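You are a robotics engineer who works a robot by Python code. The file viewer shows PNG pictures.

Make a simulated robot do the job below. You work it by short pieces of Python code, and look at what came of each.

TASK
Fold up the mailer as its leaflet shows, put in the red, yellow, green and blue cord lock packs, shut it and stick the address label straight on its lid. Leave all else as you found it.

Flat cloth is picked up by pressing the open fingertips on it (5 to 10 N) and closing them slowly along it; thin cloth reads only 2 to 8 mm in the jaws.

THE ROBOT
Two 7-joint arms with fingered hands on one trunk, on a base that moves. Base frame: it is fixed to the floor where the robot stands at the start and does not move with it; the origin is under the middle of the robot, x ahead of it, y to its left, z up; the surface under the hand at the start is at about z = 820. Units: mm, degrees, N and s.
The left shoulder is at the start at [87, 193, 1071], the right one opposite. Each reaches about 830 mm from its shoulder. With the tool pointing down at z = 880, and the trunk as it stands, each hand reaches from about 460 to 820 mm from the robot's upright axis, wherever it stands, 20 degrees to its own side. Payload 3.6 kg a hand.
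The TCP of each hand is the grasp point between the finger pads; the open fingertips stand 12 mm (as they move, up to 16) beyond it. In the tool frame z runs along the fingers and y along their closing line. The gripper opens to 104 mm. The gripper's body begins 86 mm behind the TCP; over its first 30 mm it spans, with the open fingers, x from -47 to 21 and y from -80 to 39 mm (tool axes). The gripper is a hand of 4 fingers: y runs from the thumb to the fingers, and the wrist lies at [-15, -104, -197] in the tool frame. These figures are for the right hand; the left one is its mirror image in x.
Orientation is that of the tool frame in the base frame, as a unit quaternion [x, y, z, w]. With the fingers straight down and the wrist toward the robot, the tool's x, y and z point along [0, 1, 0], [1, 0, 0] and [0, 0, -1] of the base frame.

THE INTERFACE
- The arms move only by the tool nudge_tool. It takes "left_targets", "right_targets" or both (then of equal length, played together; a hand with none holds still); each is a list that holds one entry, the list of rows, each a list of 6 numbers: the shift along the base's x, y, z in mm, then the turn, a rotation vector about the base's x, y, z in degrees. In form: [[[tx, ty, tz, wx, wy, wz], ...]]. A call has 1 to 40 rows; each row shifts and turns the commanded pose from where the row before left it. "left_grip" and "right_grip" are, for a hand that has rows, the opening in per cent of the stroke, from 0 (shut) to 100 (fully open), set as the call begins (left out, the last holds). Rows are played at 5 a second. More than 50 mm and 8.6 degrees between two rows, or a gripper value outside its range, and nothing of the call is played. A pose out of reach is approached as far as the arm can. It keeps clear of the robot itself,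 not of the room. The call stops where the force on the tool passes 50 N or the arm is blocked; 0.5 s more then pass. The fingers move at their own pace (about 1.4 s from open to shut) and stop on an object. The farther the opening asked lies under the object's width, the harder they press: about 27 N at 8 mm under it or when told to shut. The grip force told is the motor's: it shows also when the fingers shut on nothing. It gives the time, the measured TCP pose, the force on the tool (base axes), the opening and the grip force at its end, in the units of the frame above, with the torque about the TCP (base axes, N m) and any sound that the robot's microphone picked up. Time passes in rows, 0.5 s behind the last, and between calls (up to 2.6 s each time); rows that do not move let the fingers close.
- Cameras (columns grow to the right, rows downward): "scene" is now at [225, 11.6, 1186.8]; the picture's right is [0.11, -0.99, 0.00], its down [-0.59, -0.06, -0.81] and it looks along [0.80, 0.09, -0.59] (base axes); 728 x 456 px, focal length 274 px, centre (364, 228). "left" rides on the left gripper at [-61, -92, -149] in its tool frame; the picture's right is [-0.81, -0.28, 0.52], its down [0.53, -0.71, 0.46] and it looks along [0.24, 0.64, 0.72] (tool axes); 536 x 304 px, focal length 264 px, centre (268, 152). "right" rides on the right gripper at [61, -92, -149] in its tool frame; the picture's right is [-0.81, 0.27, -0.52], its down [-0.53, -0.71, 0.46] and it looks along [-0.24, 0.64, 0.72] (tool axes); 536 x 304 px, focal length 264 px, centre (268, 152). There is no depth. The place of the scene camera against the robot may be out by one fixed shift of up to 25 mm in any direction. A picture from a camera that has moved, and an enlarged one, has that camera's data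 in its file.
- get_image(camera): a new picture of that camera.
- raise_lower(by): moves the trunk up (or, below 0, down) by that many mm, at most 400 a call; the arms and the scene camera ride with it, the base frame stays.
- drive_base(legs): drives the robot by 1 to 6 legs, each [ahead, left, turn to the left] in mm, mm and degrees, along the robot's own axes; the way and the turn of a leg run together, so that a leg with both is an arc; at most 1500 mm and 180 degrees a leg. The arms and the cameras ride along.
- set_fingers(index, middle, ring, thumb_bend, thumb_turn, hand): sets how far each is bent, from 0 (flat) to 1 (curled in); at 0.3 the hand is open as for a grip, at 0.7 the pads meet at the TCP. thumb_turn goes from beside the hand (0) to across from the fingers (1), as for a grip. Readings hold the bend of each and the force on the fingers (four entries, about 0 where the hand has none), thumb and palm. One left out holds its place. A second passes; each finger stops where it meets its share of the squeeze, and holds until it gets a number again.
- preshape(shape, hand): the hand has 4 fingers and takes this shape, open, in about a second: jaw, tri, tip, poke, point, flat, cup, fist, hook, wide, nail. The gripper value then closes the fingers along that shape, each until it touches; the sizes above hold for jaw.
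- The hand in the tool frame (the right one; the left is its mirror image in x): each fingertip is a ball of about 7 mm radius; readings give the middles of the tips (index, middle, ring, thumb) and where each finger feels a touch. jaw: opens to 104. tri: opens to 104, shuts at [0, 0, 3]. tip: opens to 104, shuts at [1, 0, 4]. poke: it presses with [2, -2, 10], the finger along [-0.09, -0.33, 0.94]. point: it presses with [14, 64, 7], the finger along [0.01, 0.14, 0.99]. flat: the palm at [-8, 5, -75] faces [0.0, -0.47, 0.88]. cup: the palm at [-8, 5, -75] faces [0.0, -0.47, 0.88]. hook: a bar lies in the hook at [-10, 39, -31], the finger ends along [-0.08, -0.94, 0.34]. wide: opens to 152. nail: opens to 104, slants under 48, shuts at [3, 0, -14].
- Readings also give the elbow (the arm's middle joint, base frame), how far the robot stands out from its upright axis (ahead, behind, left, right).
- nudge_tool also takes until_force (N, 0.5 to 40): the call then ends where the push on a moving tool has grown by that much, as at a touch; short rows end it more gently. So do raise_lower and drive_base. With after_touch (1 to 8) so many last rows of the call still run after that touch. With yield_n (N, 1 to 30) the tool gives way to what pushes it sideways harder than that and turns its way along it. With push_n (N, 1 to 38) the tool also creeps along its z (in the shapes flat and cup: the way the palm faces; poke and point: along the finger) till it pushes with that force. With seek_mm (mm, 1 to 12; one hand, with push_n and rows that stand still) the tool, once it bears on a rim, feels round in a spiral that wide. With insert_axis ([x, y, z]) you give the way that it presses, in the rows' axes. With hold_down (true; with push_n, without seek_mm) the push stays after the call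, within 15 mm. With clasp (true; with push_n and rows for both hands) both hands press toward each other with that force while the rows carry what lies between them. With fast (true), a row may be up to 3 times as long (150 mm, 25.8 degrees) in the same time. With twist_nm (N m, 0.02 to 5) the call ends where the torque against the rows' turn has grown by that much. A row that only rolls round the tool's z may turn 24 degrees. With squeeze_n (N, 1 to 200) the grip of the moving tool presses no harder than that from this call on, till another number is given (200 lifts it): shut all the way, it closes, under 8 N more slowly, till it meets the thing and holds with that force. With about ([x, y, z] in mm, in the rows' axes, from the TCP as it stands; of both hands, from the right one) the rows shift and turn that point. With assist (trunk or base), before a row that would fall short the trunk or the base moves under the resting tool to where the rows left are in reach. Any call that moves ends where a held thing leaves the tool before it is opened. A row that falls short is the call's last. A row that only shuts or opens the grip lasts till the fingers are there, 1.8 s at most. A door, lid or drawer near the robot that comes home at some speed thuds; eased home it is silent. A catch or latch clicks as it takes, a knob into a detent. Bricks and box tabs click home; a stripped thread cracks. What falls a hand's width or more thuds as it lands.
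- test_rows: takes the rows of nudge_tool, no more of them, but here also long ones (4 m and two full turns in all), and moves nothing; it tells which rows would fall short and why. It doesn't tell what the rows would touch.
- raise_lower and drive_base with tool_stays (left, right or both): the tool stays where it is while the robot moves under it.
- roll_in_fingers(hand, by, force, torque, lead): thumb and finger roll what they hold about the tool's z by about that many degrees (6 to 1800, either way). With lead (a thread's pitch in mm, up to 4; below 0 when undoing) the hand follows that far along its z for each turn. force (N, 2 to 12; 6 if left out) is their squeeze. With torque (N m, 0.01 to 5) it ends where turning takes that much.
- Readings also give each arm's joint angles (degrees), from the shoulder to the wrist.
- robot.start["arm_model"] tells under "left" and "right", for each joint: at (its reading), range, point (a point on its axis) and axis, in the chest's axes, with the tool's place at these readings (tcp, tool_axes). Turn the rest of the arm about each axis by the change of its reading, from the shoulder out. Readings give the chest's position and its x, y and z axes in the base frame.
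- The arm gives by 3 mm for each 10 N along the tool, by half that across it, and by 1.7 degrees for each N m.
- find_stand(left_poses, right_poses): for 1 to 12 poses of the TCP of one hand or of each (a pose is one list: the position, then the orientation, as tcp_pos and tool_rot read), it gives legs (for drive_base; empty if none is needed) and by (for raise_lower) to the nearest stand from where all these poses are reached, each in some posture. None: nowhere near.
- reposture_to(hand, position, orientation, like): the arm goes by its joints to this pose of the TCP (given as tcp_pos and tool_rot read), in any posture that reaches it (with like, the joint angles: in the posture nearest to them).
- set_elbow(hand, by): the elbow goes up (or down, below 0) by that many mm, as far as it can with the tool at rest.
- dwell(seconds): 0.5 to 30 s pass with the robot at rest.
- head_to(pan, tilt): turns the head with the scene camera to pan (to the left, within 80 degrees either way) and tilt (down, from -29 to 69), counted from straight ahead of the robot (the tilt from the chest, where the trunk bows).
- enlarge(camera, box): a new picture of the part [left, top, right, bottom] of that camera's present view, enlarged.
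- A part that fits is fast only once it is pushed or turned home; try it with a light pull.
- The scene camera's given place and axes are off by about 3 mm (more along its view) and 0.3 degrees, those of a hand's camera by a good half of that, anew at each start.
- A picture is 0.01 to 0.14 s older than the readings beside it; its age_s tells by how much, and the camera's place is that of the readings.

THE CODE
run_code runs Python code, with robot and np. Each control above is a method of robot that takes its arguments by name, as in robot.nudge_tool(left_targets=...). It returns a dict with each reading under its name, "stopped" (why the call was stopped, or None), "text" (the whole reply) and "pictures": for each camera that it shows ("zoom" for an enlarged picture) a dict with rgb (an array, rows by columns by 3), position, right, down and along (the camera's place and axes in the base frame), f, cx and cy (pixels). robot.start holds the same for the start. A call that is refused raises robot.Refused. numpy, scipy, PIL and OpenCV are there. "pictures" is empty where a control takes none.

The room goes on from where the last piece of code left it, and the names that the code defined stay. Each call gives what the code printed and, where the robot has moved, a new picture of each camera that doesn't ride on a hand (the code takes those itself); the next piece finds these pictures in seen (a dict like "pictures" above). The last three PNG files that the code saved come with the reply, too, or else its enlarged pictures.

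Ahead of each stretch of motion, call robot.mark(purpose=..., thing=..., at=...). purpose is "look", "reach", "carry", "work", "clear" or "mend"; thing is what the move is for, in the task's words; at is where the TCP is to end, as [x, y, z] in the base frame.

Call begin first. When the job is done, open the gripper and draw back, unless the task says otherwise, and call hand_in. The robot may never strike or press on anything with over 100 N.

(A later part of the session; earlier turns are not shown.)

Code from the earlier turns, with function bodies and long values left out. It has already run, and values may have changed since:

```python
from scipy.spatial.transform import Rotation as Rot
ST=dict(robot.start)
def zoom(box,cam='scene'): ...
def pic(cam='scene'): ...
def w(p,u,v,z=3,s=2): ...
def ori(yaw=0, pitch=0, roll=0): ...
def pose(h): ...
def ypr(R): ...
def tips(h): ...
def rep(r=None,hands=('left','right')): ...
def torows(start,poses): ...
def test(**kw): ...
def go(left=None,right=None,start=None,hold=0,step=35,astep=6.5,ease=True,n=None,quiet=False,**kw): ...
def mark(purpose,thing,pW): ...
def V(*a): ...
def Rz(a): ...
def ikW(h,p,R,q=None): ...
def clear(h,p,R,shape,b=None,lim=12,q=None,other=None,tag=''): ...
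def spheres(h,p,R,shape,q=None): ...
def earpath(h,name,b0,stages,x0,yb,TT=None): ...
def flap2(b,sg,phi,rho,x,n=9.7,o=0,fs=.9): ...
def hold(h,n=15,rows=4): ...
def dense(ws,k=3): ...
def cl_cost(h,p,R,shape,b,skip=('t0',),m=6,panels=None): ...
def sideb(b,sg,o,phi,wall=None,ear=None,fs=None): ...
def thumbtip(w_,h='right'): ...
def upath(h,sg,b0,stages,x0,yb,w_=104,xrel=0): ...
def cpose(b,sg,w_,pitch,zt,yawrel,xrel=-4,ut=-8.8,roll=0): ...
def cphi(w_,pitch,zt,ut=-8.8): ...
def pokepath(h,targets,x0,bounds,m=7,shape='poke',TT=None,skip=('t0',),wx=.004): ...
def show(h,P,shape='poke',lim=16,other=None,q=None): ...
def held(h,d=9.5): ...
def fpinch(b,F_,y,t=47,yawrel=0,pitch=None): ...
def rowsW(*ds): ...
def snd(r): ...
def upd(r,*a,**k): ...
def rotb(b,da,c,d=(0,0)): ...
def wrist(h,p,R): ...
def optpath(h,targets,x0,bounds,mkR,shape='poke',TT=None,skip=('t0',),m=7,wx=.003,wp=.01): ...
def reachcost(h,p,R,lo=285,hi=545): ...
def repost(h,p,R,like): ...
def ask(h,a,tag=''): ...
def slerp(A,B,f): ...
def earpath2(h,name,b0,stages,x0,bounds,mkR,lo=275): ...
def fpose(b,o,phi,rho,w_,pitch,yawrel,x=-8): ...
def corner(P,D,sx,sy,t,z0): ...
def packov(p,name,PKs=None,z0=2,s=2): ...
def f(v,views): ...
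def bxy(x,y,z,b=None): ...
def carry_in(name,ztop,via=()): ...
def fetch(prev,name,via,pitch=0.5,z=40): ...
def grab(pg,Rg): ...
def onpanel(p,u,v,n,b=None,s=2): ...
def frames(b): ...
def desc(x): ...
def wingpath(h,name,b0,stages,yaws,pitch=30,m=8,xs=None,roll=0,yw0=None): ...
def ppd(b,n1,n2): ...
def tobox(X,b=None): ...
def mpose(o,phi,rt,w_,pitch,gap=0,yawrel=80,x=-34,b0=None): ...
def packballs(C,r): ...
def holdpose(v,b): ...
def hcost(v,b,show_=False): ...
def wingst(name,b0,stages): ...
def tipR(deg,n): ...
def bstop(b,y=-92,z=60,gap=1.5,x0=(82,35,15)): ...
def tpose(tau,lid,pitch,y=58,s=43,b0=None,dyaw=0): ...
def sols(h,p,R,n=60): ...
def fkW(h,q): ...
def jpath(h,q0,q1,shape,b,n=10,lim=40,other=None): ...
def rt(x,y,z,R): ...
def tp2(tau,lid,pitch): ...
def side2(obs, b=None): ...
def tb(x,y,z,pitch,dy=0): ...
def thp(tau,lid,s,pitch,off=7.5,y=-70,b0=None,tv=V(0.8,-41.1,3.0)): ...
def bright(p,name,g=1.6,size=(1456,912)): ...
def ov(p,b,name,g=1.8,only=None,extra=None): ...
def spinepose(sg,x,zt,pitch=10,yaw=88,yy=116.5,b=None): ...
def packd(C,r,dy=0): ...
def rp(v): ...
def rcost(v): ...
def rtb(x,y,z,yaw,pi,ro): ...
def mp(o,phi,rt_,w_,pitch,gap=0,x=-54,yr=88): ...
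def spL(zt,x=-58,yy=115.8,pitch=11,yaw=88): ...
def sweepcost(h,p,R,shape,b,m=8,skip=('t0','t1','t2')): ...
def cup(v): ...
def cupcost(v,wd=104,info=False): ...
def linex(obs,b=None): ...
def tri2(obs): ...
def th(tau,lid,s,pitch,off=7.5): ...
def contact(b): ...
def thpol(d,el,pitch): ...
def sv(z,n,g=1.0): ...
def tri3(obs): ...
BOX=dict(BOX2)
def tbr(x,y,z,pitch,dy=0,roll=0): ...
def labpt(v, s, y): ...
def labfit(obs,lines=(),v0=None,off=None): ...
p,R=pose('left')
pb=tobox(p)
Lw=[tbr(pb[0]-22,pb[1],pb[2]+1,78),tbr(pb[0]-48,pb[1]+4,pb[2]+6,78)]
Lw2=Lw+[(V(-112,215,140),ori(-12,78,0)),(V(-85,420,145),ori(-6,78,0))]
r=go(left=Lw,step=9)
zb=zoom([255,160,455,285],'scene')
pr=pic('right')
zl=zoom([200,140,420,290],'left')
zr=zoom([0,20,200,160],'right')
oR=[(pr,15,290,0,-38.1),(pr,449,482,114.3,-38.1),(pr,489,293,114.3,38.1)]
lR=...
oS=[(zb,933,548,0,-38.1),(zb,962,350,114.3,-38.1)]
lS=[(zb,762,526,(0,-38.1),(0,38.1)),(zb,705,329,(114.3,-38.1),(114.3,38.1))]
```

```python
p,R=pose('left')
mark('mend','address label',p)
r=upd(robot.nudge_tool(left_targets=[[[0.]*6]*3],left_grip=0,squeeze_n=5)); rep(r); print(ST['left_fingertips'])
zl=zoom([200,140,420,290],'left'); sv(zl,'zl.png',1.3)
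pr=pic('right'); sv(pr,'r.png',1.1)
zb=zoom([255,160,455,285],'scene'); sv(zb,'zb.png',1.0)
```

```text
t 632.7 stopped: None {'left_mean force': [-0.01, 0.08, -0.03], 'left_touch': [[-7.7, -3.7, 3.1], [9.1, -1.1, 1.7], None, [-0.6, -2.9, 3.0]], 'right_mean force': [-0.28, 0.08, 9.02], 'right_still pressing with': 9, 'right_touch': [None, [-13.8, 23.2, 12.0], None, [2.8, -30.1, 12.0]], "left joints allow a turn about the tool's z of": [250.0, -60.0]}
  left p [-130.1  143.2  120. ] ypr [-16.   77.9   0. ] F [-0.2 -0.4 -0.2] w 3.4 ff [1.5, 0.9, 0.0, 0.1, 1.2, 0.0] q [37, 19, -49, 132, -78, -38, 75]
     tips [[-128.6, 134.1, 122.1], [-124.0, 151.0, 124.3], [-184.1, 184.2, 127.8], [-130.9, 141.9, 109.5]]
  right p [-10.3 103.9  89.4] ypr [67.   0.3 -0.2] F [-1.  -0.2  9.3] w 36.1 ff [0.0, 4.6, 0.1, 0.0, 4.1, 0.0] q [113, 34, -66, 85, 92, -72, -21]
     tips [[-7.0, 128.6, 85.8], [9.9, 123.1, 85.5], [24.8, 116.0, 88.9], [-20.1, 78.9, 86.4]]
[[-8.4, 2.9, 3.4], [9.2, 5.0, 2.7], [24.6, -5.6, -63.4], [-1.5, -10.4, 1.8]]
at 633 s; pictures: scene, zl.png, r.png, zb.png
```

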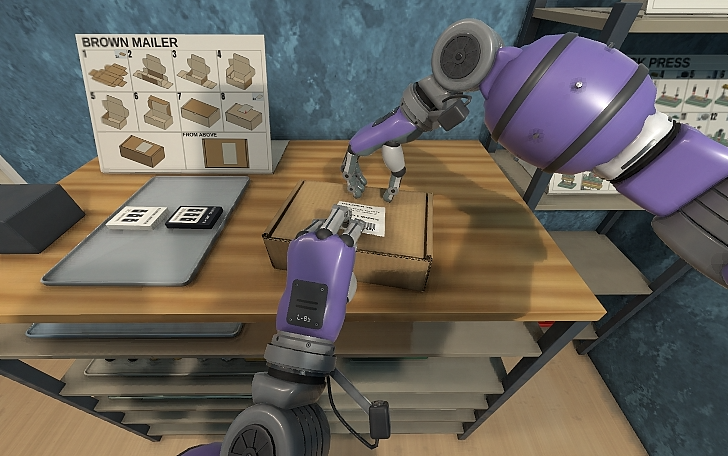

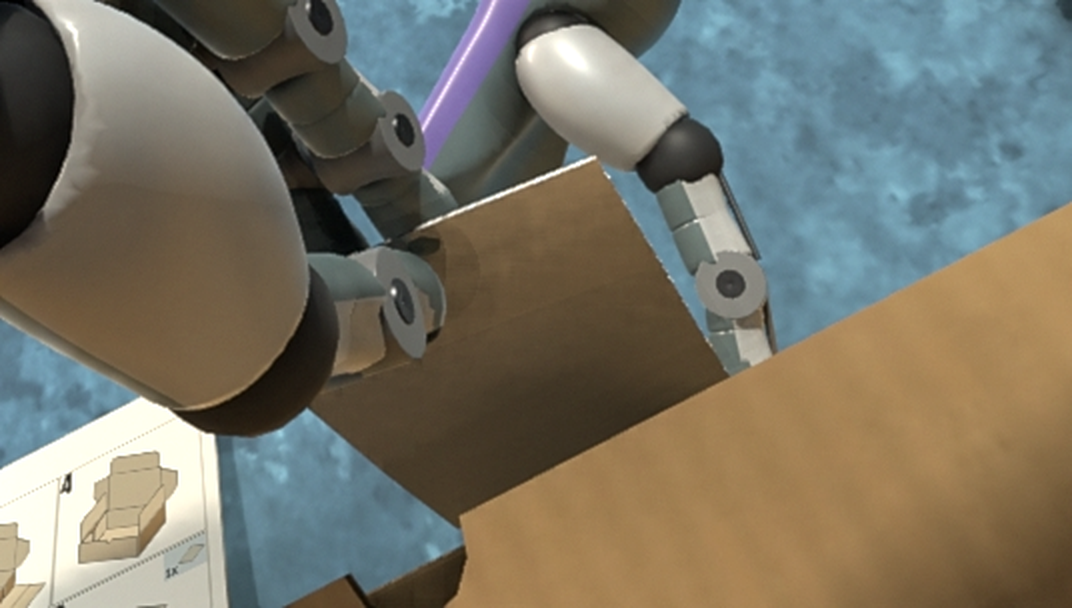

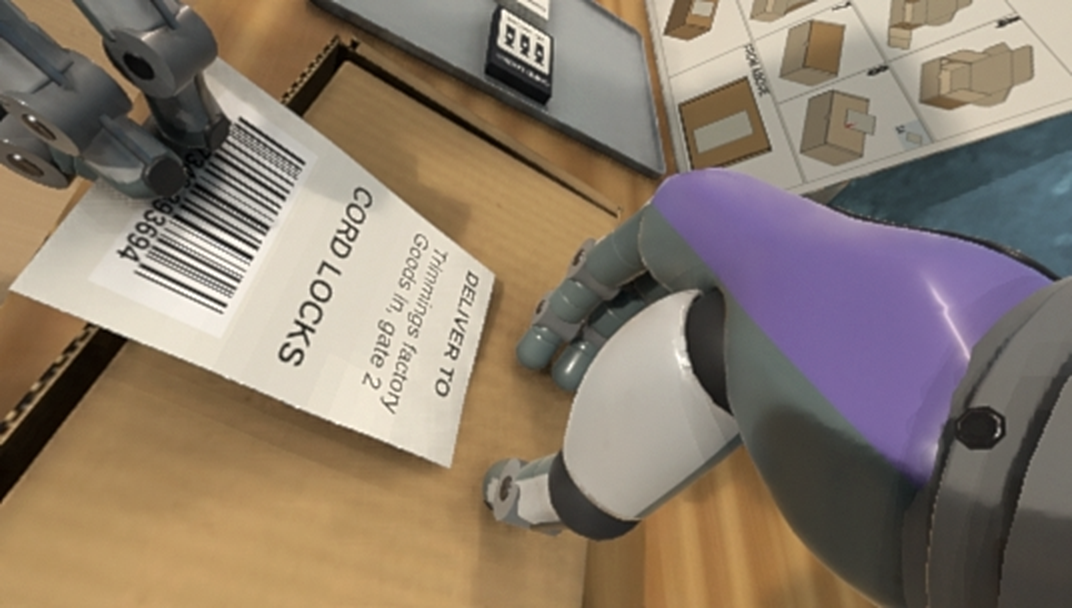

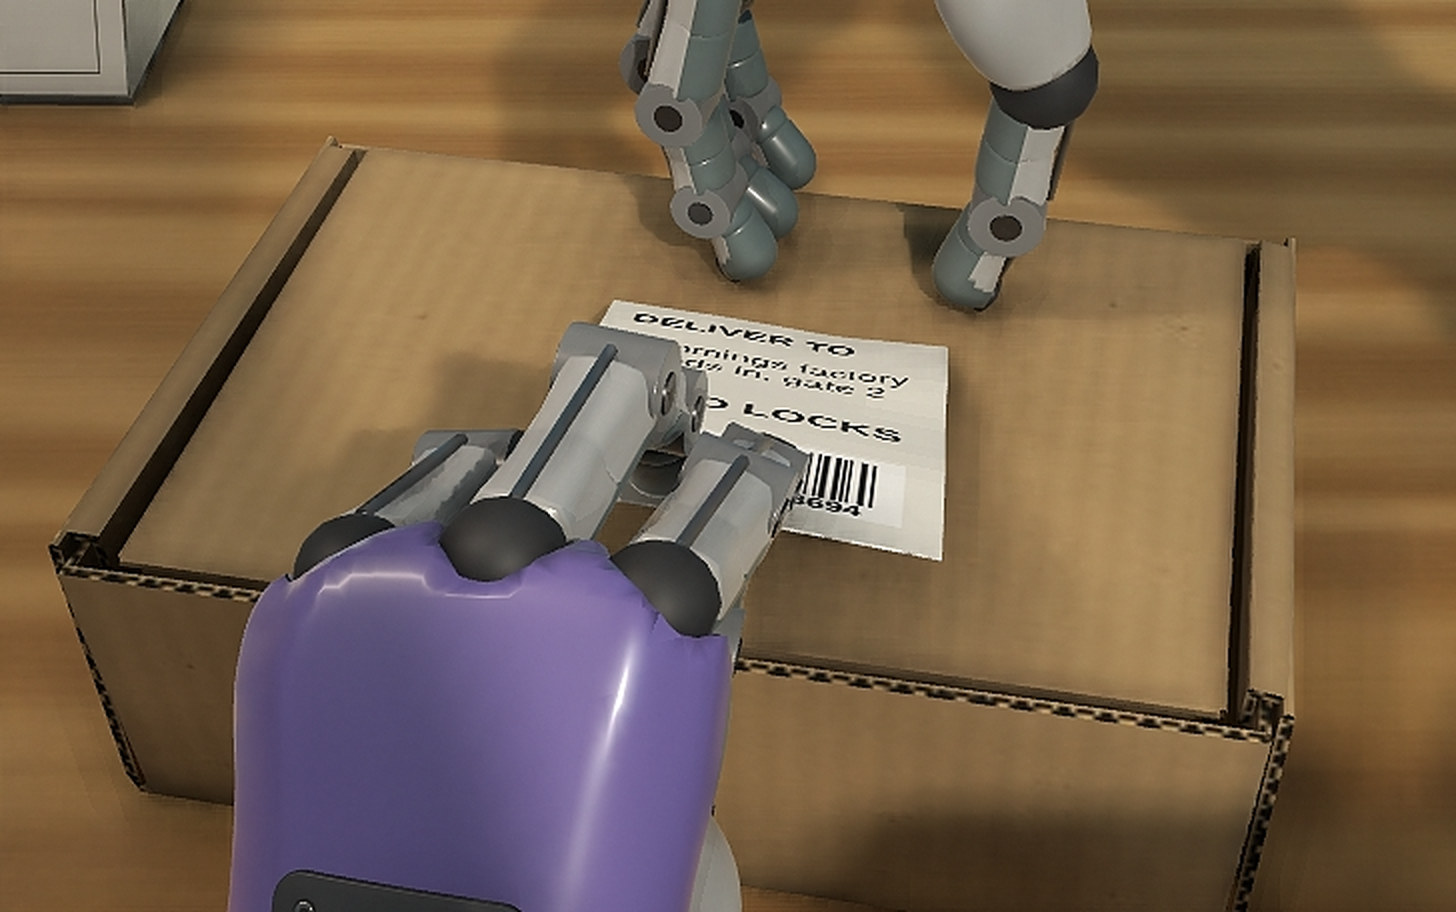

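```python
pl_,Rl=pose('left'); pb=tobox(pl_)
Lw=[tbr(pb[0]+6,pb[1],pb[2]+18,80),tbr(-62,-16,146,82)]
Rw=[tbr(34,-30,125,0,84),tbr(36,-112,140,8,90)]
print(test(left=Lw,right=Rw)['stopped'])
mark('mend','address label',Lw[-1][0])
r=go(left=Lw,right=Rw,n=9); print(ST['left_fingertips'])
r=upd(robot.preshape(shape='flat',hand='right')); rep(r); print(ST['right_fingertips'],ST['right_bend'],[np.round(tobox(t),1).tolist() for t in tips('right')])
zl=zoom([230,155,420,290],'left'); sv(zl,'zl.png',1.3)
pr=pic('right'); sv(pr,'r.png',1.1)
zb=zoom([255,160,455,285],'scene'); sv(zb,'zb.png',1.0)
```

```text
every row is in reach
left fingertips at the last pose, as now bent (base frame): [[340.0, -453.0, 968.0], [348.0, -436.0, 970.0], [293.0, -394.0, 968.0], [341.0, -444.0, 955.0]]
right fingertips at the last pose, as now bent (base frame): [[396.0, -547.0, 953.0], [412.0, -553.0, 953.0], [428.0, -560.0, 956.0], [382.0, -595.0, 948.0]]
None
t 635.0 stopped: None {'left_touch': [[-7.5, -3.2, 3.5], [9.3, -1.8, 3.1], None, [-2.0, -3.1, 3.2]], "left joints allow a turn about the tool's z of": [240.0, -70.0], "right joints allow a turn about the tool's z of": [230.0, -80.0]}
  left p [-102.   132.1  146.1] ypr [-15.4  82.   -0.1] F [1.1 0.3 0.5] w 0.0 ff [2.4, 1.4, 0.0, 0.1, 3.3, 0.0] q [43, 15, -48, 128, -79, -37, 76]
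     tips [[-101.0, 121.5, 147.1], [-96.1, 138.1, 150.2], [-157.6, 173.5, 150.6], [-102.1, 130.6, 137.7]]
  right p [-33.6  12.3 136.1] ypr [74.1  7.8  0.3] F [-0.3  0.9  0.7] w 32.8 ff [0.0, 0.0, 0.0, 0.0, 0.0, 0.1] q [111, 47, -56, 86, 107, -78, -38]
     tips [[-33.4, 37.5, 135.7], [-16.6, 32.2, 135.4], [-0.4, 28.6, 138.6], [-39.6, -11.5, 129.8]]
[[-9.9, 1.5, 3.6], [7.4, 4.6, 3.5], [25.2, -4.5, -64.6], [-1.4, -8.3, 1.5]]
t 635.9 stopped: None {'left_touch': [[-8.2, -3.5, 3.6], [9.1, -2.1, 2.7], None, [-1.8, -3.7, 3.5]]}
  left p [-101.9  132.2  145.7] ypr [-15.4  82.   -0.1] F [-0.3 -0.   0.9] w 0.0 ff [2.5, 1.5, 0.0, 0.0, 3.2, 0.0] q [43, 15, -48, 128, -79, -37, 76]
     tips [[-100.9, 121.6, 146.7], [-96.0, 138.2, 149.8], [-157.5, 173.7, 150.2], [-102.0, 130.7, 137.3]]
  right p [-33.1  12.2 136. ] ypr [74.   7.7  0.2] F [-0.2 -0.4 -0.2] w 96.2 ff [0.0, 0.0, 0.0, 0.1, 0.0, 0.0] q [111, 47, -56, 86, 107, -78, -38]
     tips [[-18.7, 100.8, 169.1], [4.4, 104.3, 165.3], [21.7, 86.8, 165.2], [-63.8, 69.7, 187.4]]
[[10.7, 92.8, -20.8], [-10.6, 101.9, -15.8], [-32.0, 90.0, -17.4], [45.5, 53.3, -44.5]] [0.03, 0.03, 0.07, 0.72, 0.24] [[26.4, -23.4, 169.1], [47.7, -13.9, 165.3], [69.0, -26.0, 165.2], [-8.7, -65.5, 187.4]]
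at 636 s; pictures: scene, zl.png, r.png, zb.png
```

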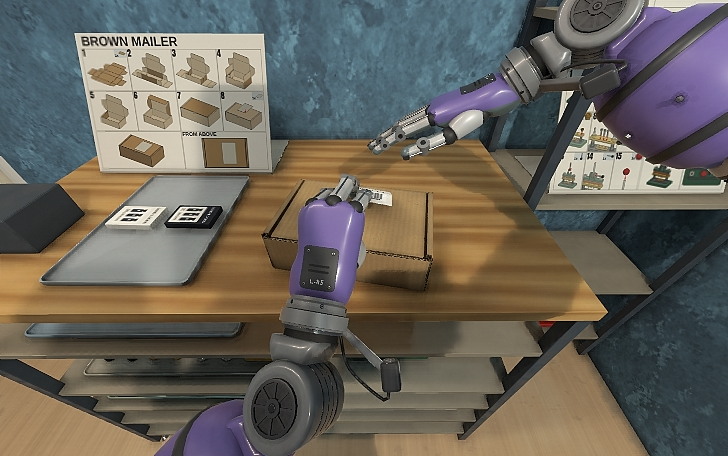

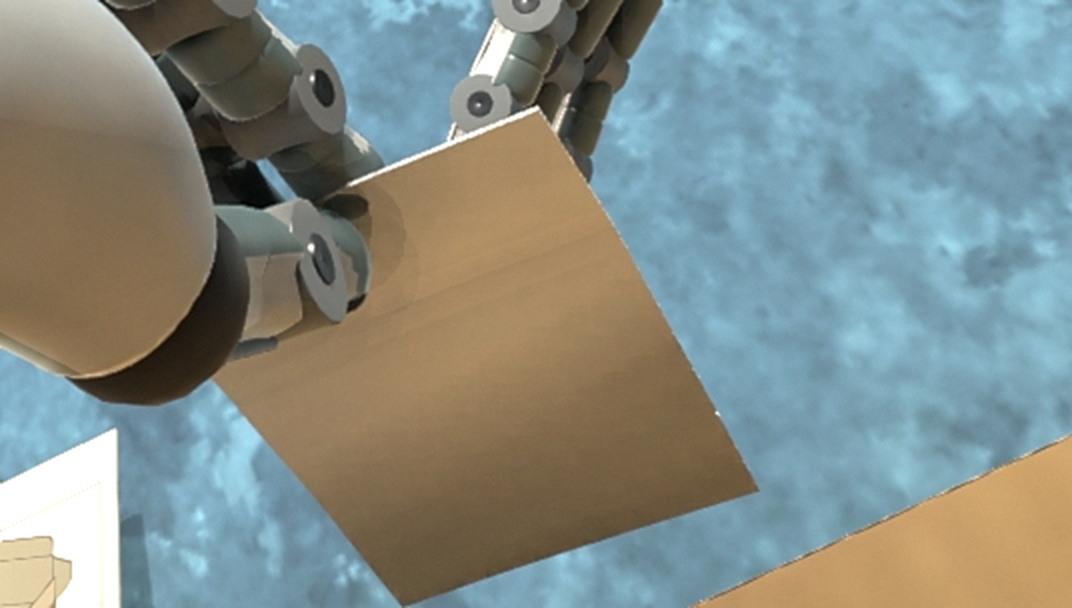

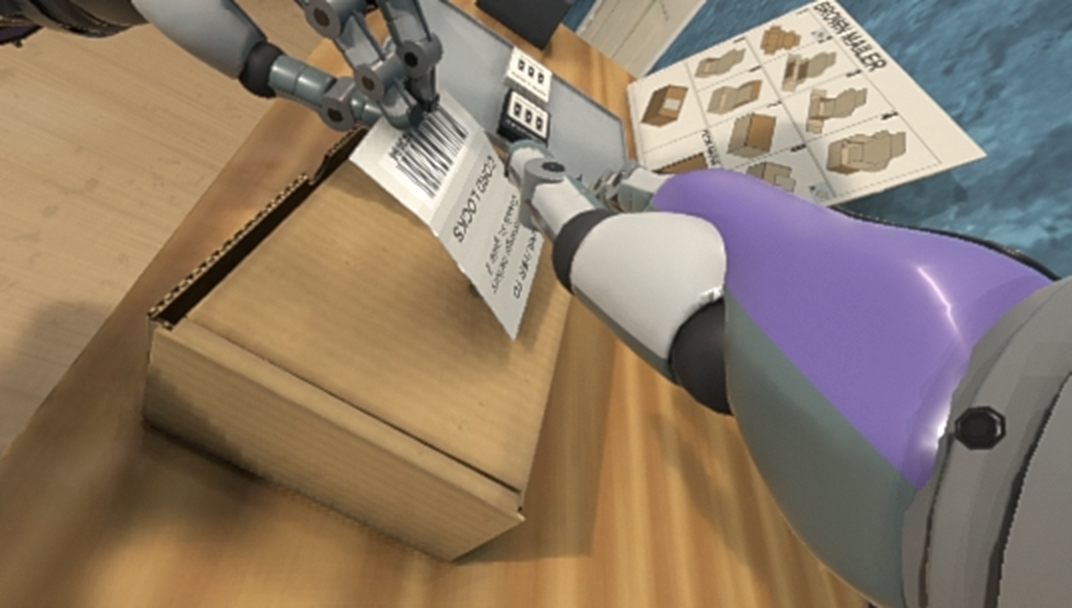

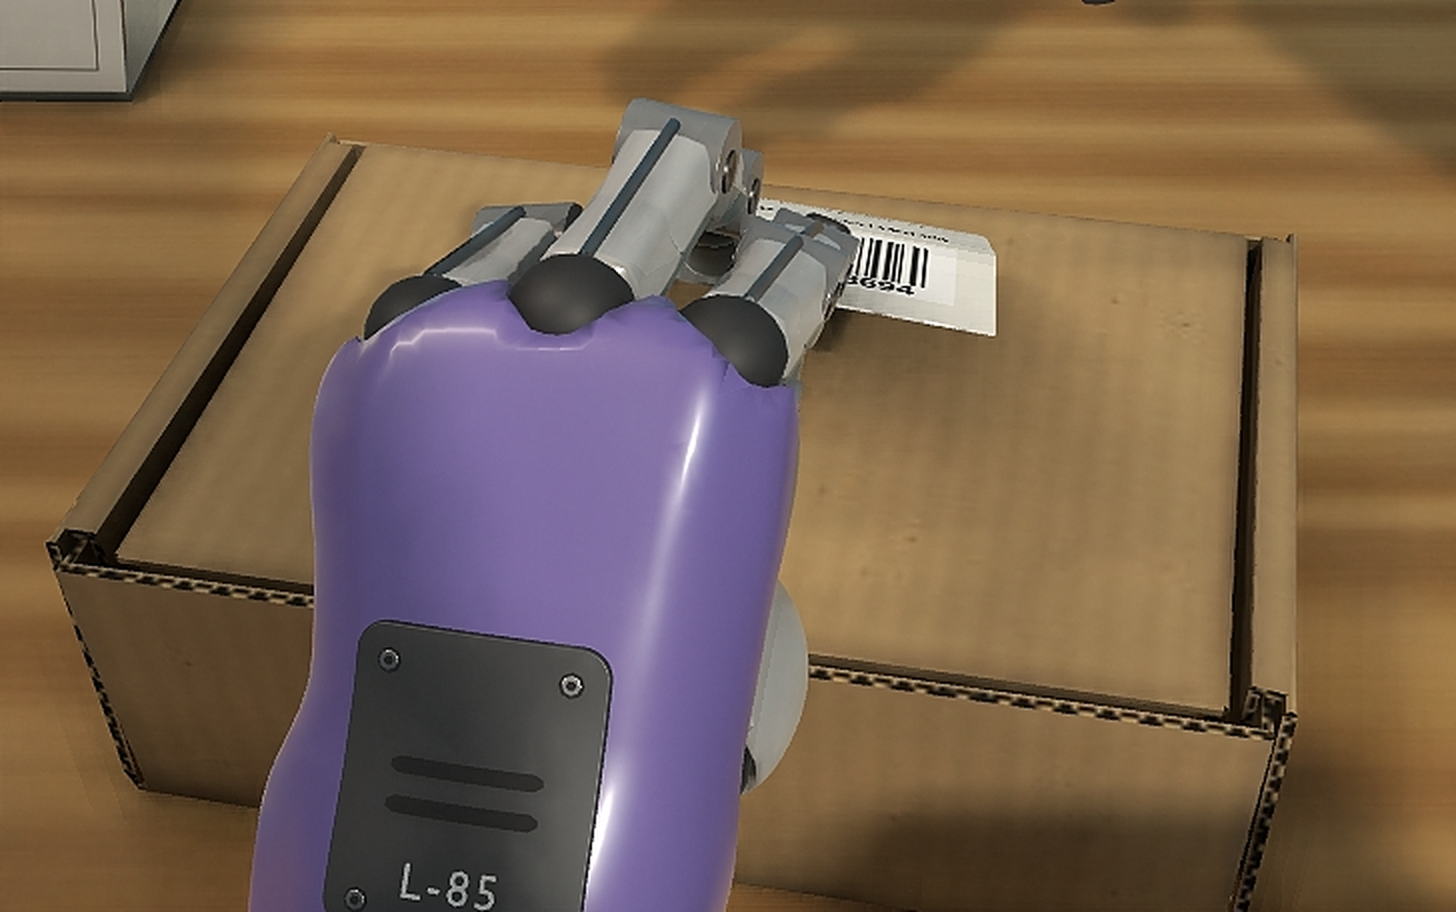

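```python
C4=np.array([w(zb,364,145,78),w(zb,1247,238,78),w(zb,117,558,75.5),w(zb,1227,708,75.5)])
print('scene lid',np.round([tobox(x) for x in C4],1).tolist())
for u,v,z in [(330,135,79),(1293,235,79),(48,541,79),(1295,712,79)]: print('outer',np.round(tobox(w(zb,u,v,z)),1))
print('R cam lid',[np.round(tobox(w(pr,u,v,z)),1).tolist() for u,v,z in((521,490,78),(181,322,75.5),(572,290,78),(352,163,75.5))])
oL=[(zl,539,106,0,-38.1),(zl,759,491,114.3,-38.1),(zl,402,607,114.3,38.1)]
lL=[(zl,352,184,(0,-38.1),(0,38.1)),(zl,590,185,(0,-38.1),(38.1,-38.1)),(zl,716,412,(76.2,-38.1),(114.3,-38.1)),(zl,650,288,(38.1,-38.1),(76.2,-38.1)),(zl,216,381,(0,38.1),(38.1,38.1))]
oR=[(pr,349,157,0,-38.1),(pr,513,340,114.3,-38.1),(pr,432,228,38.1,-38.1,.4)]
lR=[(pr,383,117,(0,-38.1),(0,38.1)),(pr,541,250,(114.3,-38.1),(114.3,38.1)),(pr,445,92,(0,38.1),(38.1,38.1)),(pr,500,150,(38.1,38.1),(76.2,38.1))]
oS=[(zb,996,336,0,-38.1),(zb,987,237,114.3,-38.1),(zb,996,255,38.1,-38.1,.5)]
lS=[(zb,840,306,(0,-38.1),(0,38.1)),(zb,760,198,(114.3,-38.1),(114.3,38.1))]
v0=[-62,-16,145,0,8,12,29,31]
labfit(oL,lL,v0); labfit(oR,lR,v0); labfit(oR+oS,lR+lS,v0); vv=labfit(oR+oS+oL,lR+lS+lL,v0); print(np.round(tobox(pose('left')[0]),1),ypr(pose('left')[1]))
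```

```text
scene lid [[67.3, 113.1, 78.0], [67.4, -108.5, 78.0], [-84.0, 110.6, 75.5], [-83.1, -108.3, 75.5]]
outer [ 68.7 122.6  79. ]
outer [  69.3 -119.1   79. ]
outer [-85.3 123.9  79. ]
outer [ -85.1 -120.1   79. ]
R cam lid [[69.4, -106.4, 78.0], [-79.2, -109.9, 75.5], [71.6, 34.2, 78.0], [-76.3, 22.5, 75.5]]
near mid [-66.5 -18.8 146.3] yaw 4.0 roll 6.3 angles [14.  30.7 32.7] far [[37.3, -44.1, 93.2], [32.0, 31.5, 101.6]] res 0.1
near mid [-63.5 -16.6 142.3] yaw 2.7 roll 5.9 angles [ 8.3 28.8 37. ] far [[39.5, -44.8, 91.8], [35.9, 30.9, 99.7]] res 1.2
near mid [-63.4 -19.6 143.9] yaw 2.7 roll 6.5 angles [10.5 26.7 40.2] far [[38.7, -47.2, 91.2], [35.1, 28.4, 99.9]] res 1.7
near mid [-64.6 -19.3 145.4] yaw 3.7 roll 6.7 angles [14.5 23.2 40. ] far [[38.4, -44.8, 92.3], [33.5, 30.7, 101.2]] res 3.8
[-62.2 -15.5 145.7] [-15.4  82.   -0.1]
at 636 s; pictures: none, as the robot has not moved
```

```python
vm=V(-10.6,101.9,-16.5)
def Rflat(x,y,z,dy=100,pitch=10,roll=-8):
    R=ori(BOX['yaw']+dy,pitch,roll); return (bxy(x,y,z)-R@vm,R)
Lp=tbr(-49,-14.6,131.5,82,-3.0,-6.4); Rp=Rflat(41,-16,128)
FT=np.array(ST['right_fingertips'])
P=Rflat(41,-16,85); print([np.round(tobox(P[0]+P[1]@t),1).tolist() for t in FT])
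test(left=[Lp],right=[Rp])
r=robot.test_rows(right_targets=[torows(pose('right'),[Rp,P,Rflat(0,-16,85),Rflat(-40,-16,83)])]); print(r['text'])
q=ikW('right',*P); print(np.round(q[0]),q[1],np.round(q[2][[3,5]]))
```

```text
[[21.5, -29.3, 84.7], [41.1, -15.9, 84.3], [64.1, -24.0, 86.8], [-7.2, -78.0, 96.1]]
every row is in reach
left fingertips at the last pose, as now bent (base frame): [[353.0, -458.0, 954.0], [361.0, -443.0, 954.0], [308.0, -396.0, 952.0], [353.0, -450.0, 942.0]]
right fingertips at the last pose, as now bent (base frame): [[412.0, -488.0, 946.0], [436.0, -484.0, 945.0], [453.0, -502.0, 948.0], [366.0, -522.0, 958.0]]
every row is in reach
right fingertips at the last pose, as now bent (base frame): [[338.0, -455.0, 901.0], [362.0, -450.0, 900.0], [379.0, -468.0, 903.0], [292.0, -489.0, 913.0]]
[101.  47. -56.  83. 107. -72. -61.] 0.014658436444394804 [[-302. -237.  168.]
 [ -41. -128.  226.]]
at 636 s; pictures: scene
```

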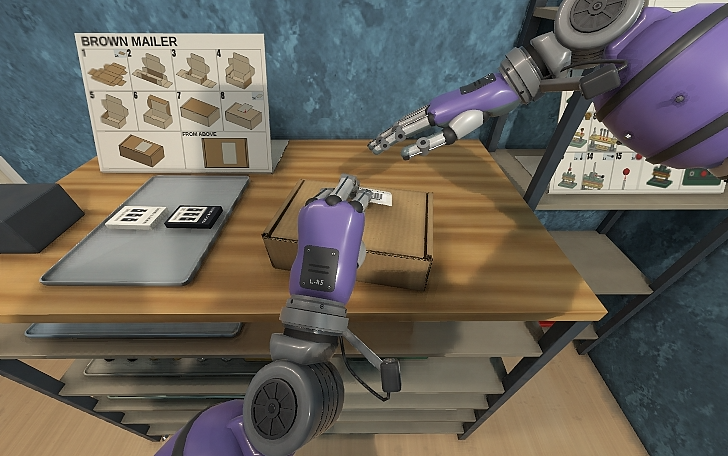

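```python
mark('mend','address label',Lp[0])
r=go(left=[Lp],right=[Rp],n=6,hold=2); print(ST['left_fingertips']); print(np.round(tobox(pose('left')[0]),1))
zl=zoom([230,155,420,290],'left'); sv(zl,'zl.png',1.3)
pr=pic('right'); sv(pr,'r.png',1.1)
zb=zoom([255,160,455,285],'scene'); sv(zb,'zb.png',1.0)
```

```text
t 637.9 stopped: None {'left_mean force': [-0.06, -0.18, -0.04], 'left_touch': [[-8.0, -3.2, 3.4], [8.7, -1.7, 2.8], None, [-1.4, -3.4, 2.7]], 'right_mean force': [-0.16, 0.2, -0.37], "left joints allow a turn about the tool's z of": [250.0, -70.0], "right joints allow a turn about the tool's z of": [210.0, -120.0]}
  left p [-90.2 129.1 131.1] ypr [-18.3  82.2  -6.3] F [ 0.3 -0.1 -0.2] w 0.0 ff [2.8, 1.6, 0.0, 0.0, 3.9, 0.0] q [43, 15, -47, 123, -84, -36, 90]
     tips [[-88.7, 120.5, 132.9], [-83.9, 135.2, 134.3], [-143.5, 173.6, 132.6], [-90.6, 126.8, 122.9]]
  right p [-19.    8.4  90.9] ypr [84.5 10.3 -7.9] F [ 0.8 -0.6  0.7] w 96.2 ff [0.0, 0.0, 0.1, 0.0, 0.0, 0.1] q [104, 46, -54, 83, 108, -75, -58]
     tips [[-26.2, 99.3, 129.5], [-4.2, 107.9, 129.9], [15.1, 97.3, 135.9], [-63.1, 60.1, 141.9]]
[[-7.8, 1.5, 3.9], [7.4, 4.6, 3.5], [25.2, -4.5, -64.6], [-1.4, -8.3, 1.5]]
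[-50.1 -15.3 131.1]
at 638 s; pictures: scene, zl.png, r.png, zb.png
```

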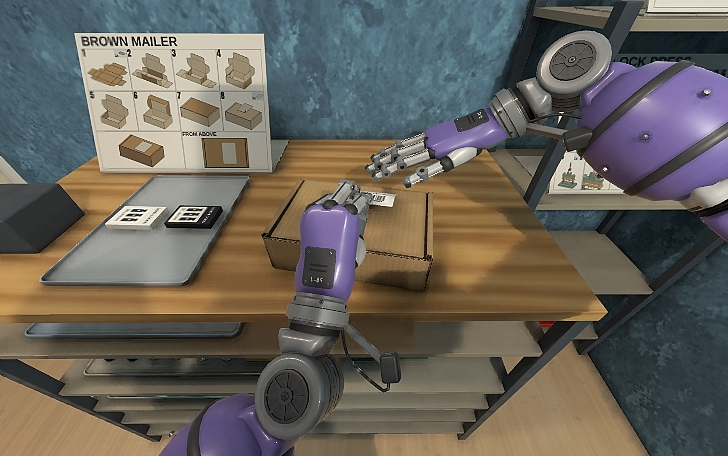

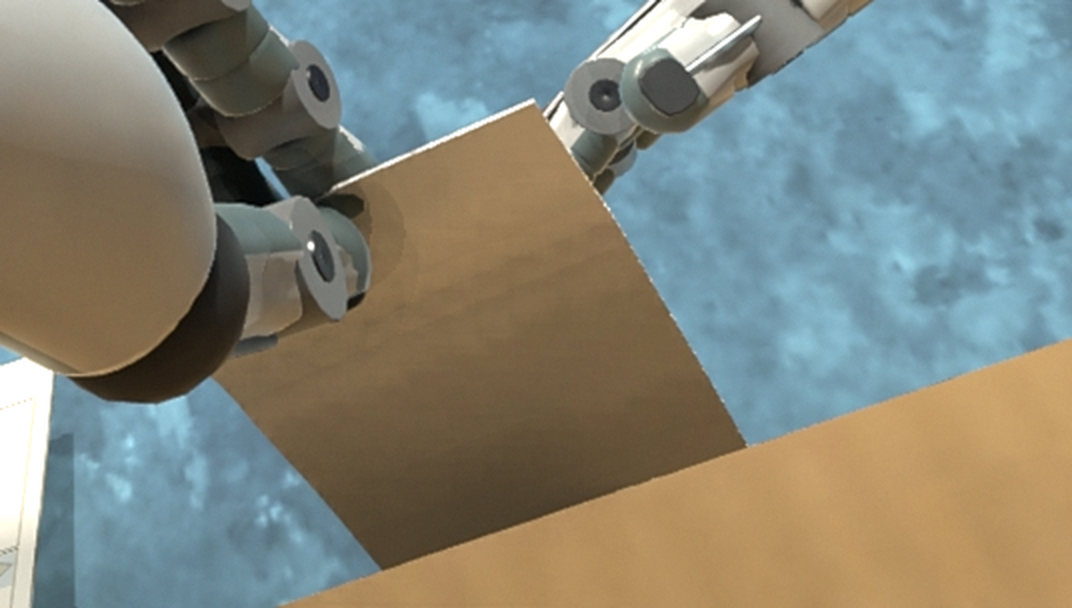

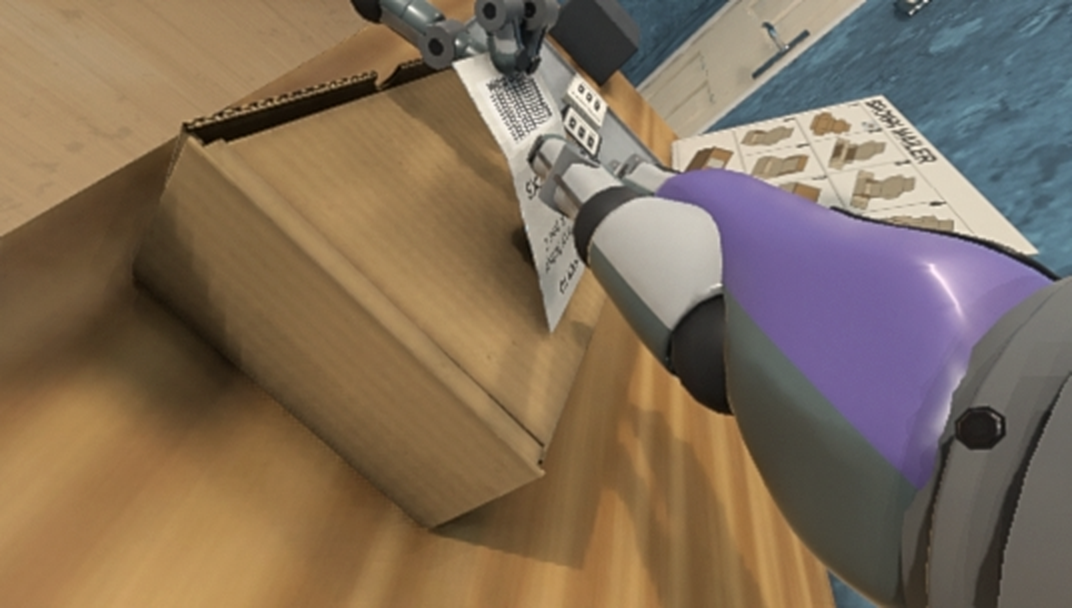

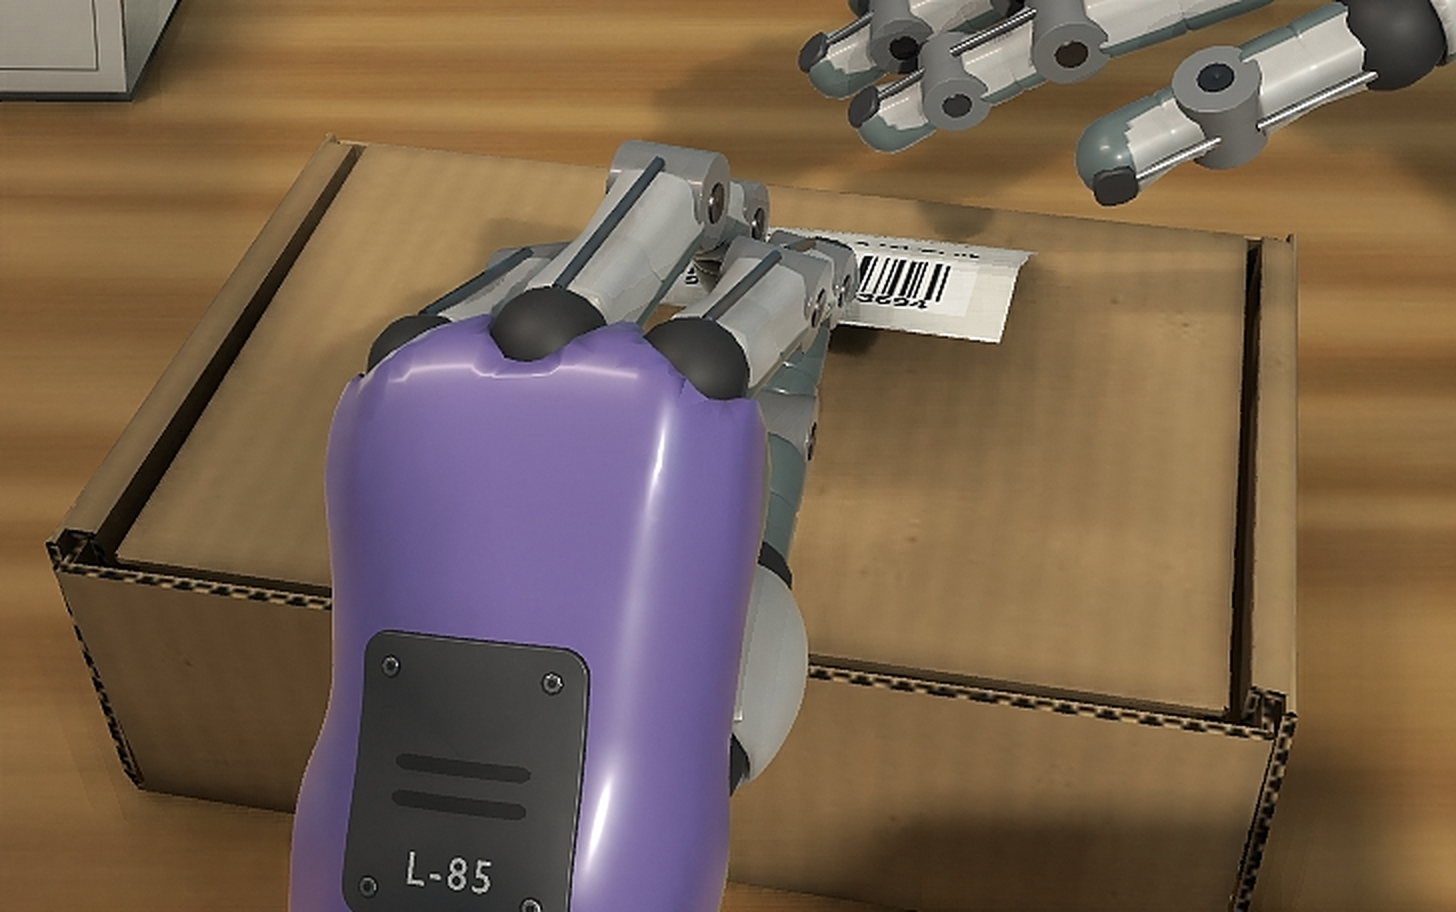

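```python
oL=[(zl,532,100,0,-38.1)]
lL=[(zl,332,188,(0,-38.1),(0,38.1)),(zl,590,180,(0,-38.1),(38.1,-38.1)),(zl,747,446,(76.2,-38.1),(114.3,-38.1)),(zl,670,314,(38.1,-38.1),(76.2,-38.1)),(zl,216,378,(0,38.1),(38.1,38.1)),(zl,383,569,(76.2,38.1),(114.3,38.1))]
oR=[(pr,451,64,0,-38.1),(pr,552,333,114.3,-38.1),(pr,511,163,38.1,-38.1,.4)]
lR=[(pr,488,54,(0,-38.1),(0,38.1)),(pr,585,268,(114.3,-38.1),(114.3,38.1))]
oS=[(zb,1000,343,0,-38.1),(zb,1035,252,114.3,-38.1),(zb,1020,265,38.1,-38.1,.5)]
lS=[(zb,842,323,(0,-38.1),(0,38.1)),(zb,672,302,(0,-38.1),(0,38.1)),(zb,770,227,(114.3,-38.1),(114.3,38.1))]
v0=[-52,-18,130,0,0,12,29,31]
labfit(oR+oS,lR+lS,v0); labfit(oR+oS+oL,lR+lS+lL,v0);labfit(oS+oL,lS+lL,v0)
print('R cam lid',[np.round(tobox(w(pr,u,v,z)),1).tolist() for u,v,z in((545,447,78),(222,141,76.5),(605,303,78))])
```

```text
near mid [-51.6 -20.4 129.9] yaw 0.0 roll -0.7 angles [13.3 31.7 33.8] far [[49.6, -59.1, 80.5], [49.6, 17.1, 79.5]] res 0.9
near mid [-51.7 -18.7 130.3] yaw -0.3 roll -0.6 angles [15.4 33.3 30.7] far [[49.4, -57.8, 80.2], [49.8, 18.4, 79.4]] res 2.1
near mid [-53.1 -18.7 130.9] yaw -0.4 roll -0.5 angles [15.8 33.4 30.7] far [[47.9, -57.9, 80.5], [48.4, 18.3, 79.8]] res 2.2
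R cam lid [[69.4, -107.5, 78.0], [-80.7, -107.4, 76.5], [70.8, 0.3, 78.0]]
at 638 s; pictures: none, as the robot has not moved
```

```python
p,R=pose('left'); by=Rz(BOX['yaw'])@V(0,1,0)
def nose(R,a): return Rot.from_rotvec(by*np.radians(a)).as_matrix()@R
R1=Rz(0.4)@R
Lw=[(bxy(-50,-13.3,127),R1),(bxy(-51,-13.3,110),nose(R1,5))]
b=dict(BOX); b['x'],b['y']=bxy(-7,1.5,0)[:2]; b['F']=86.5
clear('left',*Lw[-1],1,b,lim=15); clear('left',*Lw[-1],14,b,lim=15)
Rp=Rflat(40,-16,104)
mark('mend','address label',Lw[-1][0])
r=go(left=Lw,right=[Rp],n=7,hold=1); print(np.round(tobox(pose('left')[0]),1),[np.round(tobox(t),1).tolist() for t in tips('right')])
pr=pic('right'); sv(pr,'r.png',1.1)
zb=zoom([255,160,455,285],'scene'); sv(zb,'zb.png',1.0)
```

```text
l p [-91, 131, 110] q [41, 15, -46, 124, -77, -36, 83]  th/F:7 th/lid:8 th/tuck:11 t3/lid:14
 l p [-91, 131, 110] q [41, 15, -46, 124, -77, -36, 83]  th/F:3 th/lid:4 th/tuck:6 t3/lid:9
t 639.7 stopped: None {'left_touch': [[-7.4, -2.4, 3.1], [9.2, -1.5, 3.7], None, [-2.9, -3.1, 3.1]], "left joints allow a turn about the tool's z of": [240.0, -60.0], "right joints allow a turn about the tool's z of": [210.0, -120.0]}
  left p [-90.7 130.7 110.1] ypr [-17.6  77.2  -6.6] F [0.1 0.1 0.8] w 0.0 ff [2.9, 1.6, 0.0, 0.1, 3.8, 0.0] q [41, 15, -46, 124, -77, -36, 83]
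     tips [[-89.0, 122.2, 111.6], [-84.1, 136.8, 112.9], [-143.8, 175.0, 117.0], [-91.7, 128.6, 101.9]]
  right p [-18.5   8.7  69.6] ypr [84.6  9.8 -7.9] F [0.1 0.1 0. ] w 96.2 ff [0.0, 0.0, 0.0, 0.0, 0.0, 0.0] q [102, 46, -54, 83, 107, -74, -59]
     tips [[-25.7, 100.6, 108.9], [-3.7, 108.5, 107.8], [15.6, 98.0, 113.9], [-62.6, 60.8, 120.2]]
[-51.  -13.9 110.1] [[19.7, -25.4, 108.9], [38.8, -11.9, 107.8], [60.2, -16.9, 113.9], [-5.2, -73.7, 120.2]]
at 640 s; pictures: scene, r.png, zb.png
```

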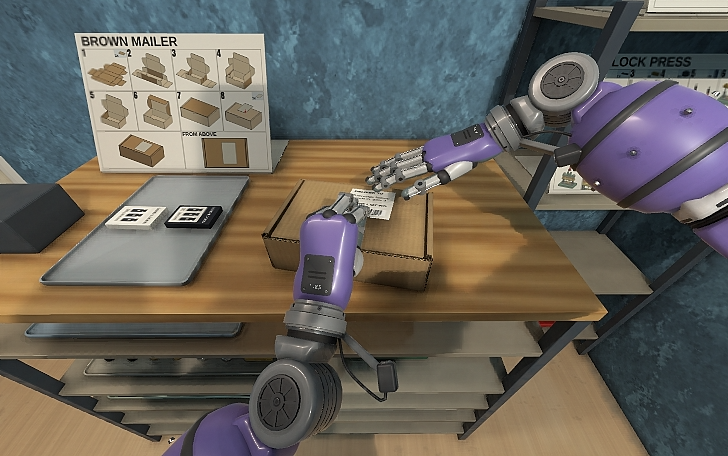

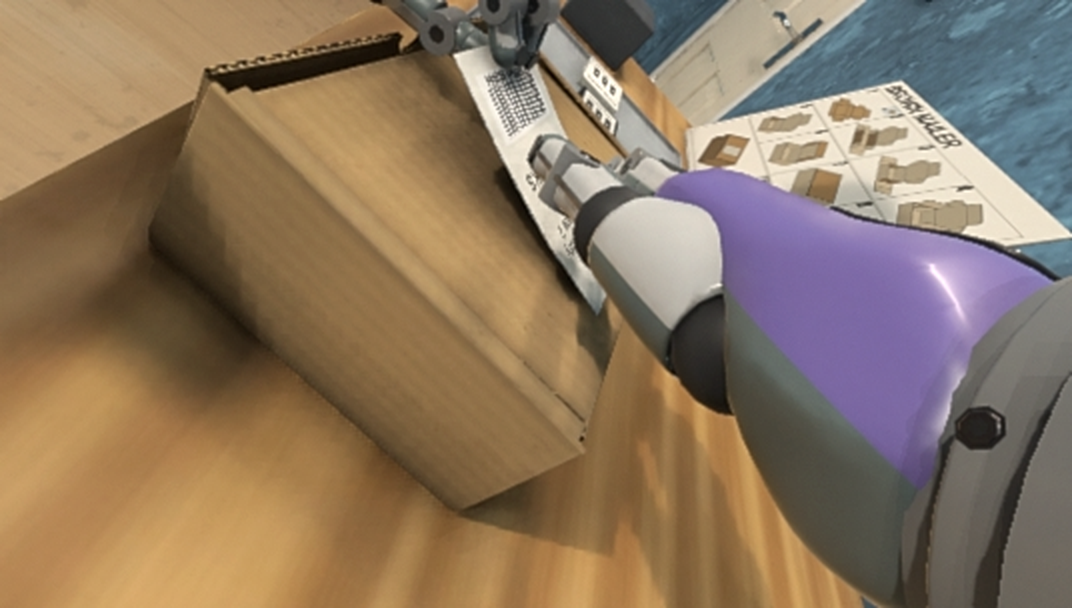

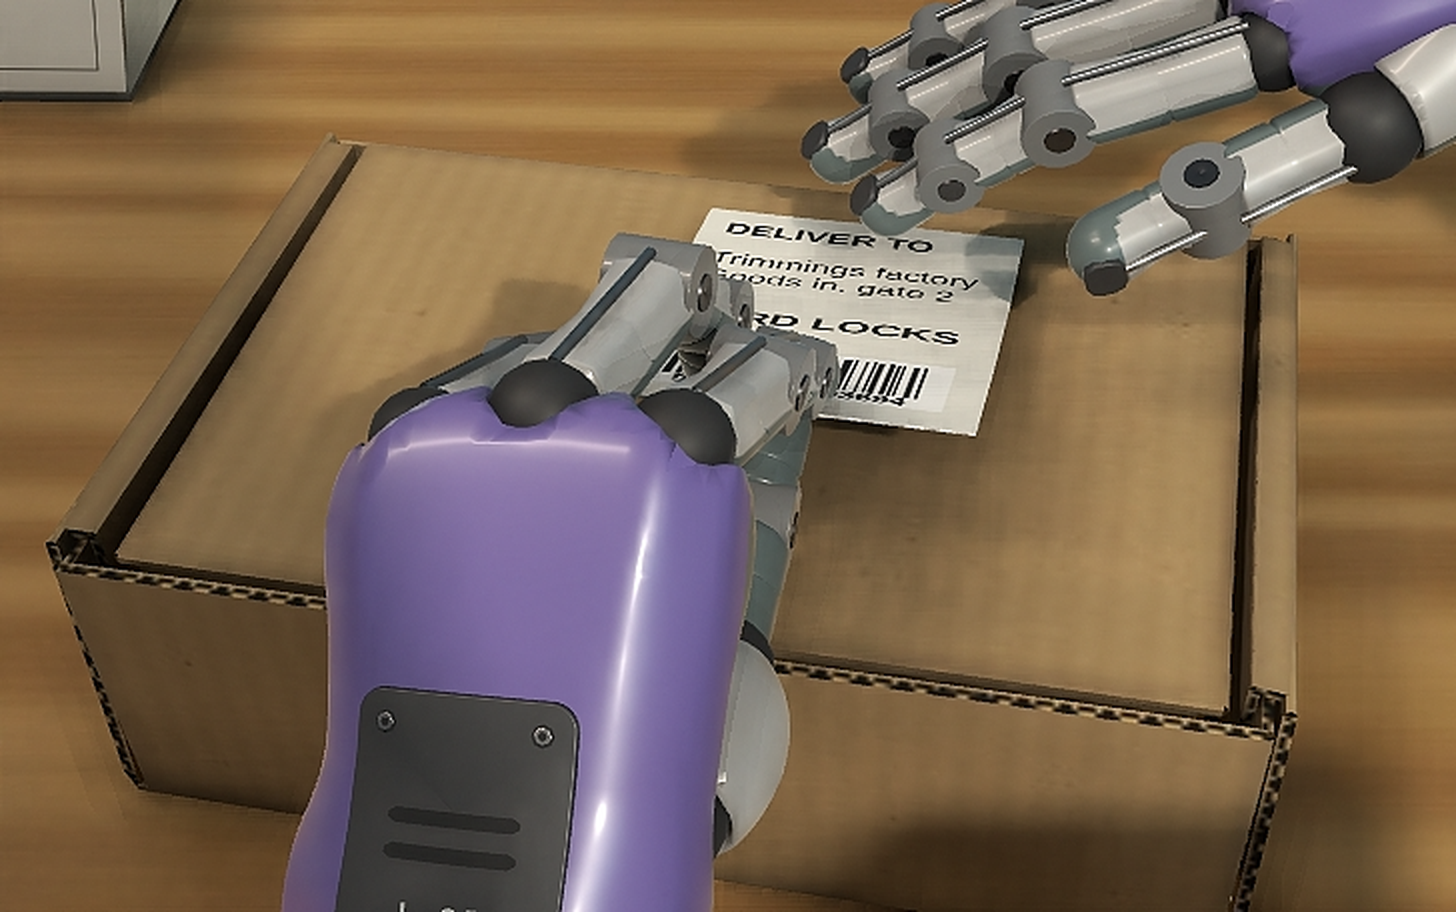

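```python
print([np.round(tobox(w(zb,u,v,77.5)),1).tolist() for u,v in((1024,240),(711,208))])
p,R=pose('right')
tgt=p+Rz(BOX['yaw'])@V(2,0,0)+V(0,0,-28)
mark('work','address label',tgt)
r=go(right=[(tgt,R)],n=8,ease=False,until_force=4); rep(None,['left']); print([np.round(tobox(t),1).tolist() for t in tips('right')])
pr=pic('right'); sv(pr,'r.png',1.1)
zb=zoom([255,160,455,285],'scene'); sv(zb,'zb.png',1.0)
```

```text
[[57.5, -56.1, 77.5], [56.8, 20.4, 77.5]]
t 641.7 stopped: None {'left_touch': [[-9.4, -3.4, 3.0], [9.0, -2.0, 2.9], None, [-1.9, -2.6, 3.0]], 'right_touch': [[12.3, 95.1, -20.5], [-10.4, 106.1, -14.7], None, None], "right joints allow a turn about the tool's z of": [210.0, -120.0]}
  right p [-15.8   7.5  42.9] ypr [84.4 10.3 -8. ] F [-0.2 -0.6  2.8] w 0.1 ff [1.1, 1.5, 0.1, 0.1, 0.0, 0.1] q [100, 46, -56, 82, 107, -71, -62]
     tips [[-24.3, 99.7, 82.5], [-0.5, 108.2, 82.8], [18.4, 96.3, 88.0], [-59.9, 59.3, 93.9]]
  left p [-90.8 130.8 110.4] ypr [-17.5  77.1  -6.6] F [-0.1 -0.2  0.2] w 0.0 ff [2.5, 1.5, 0.0, 0.1, 3.8, 0.0] q [42, 16, -47, 124, -77, -37, 84]
     tips [[-89.3, 120.8, 113.0], [-84.2, 136.9, 113.2], [-143.9, 175.1, 117.4], [-91.5, 127.9, 101.2]]
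[[21.3, -25.9, 82.5], [42.0, -11.4, 82.8], [63.4, -17.7, 88.0], [-2.1, -74.4, 93.9]]
at 642 s; pictures: scene, r.png, zb.png
```

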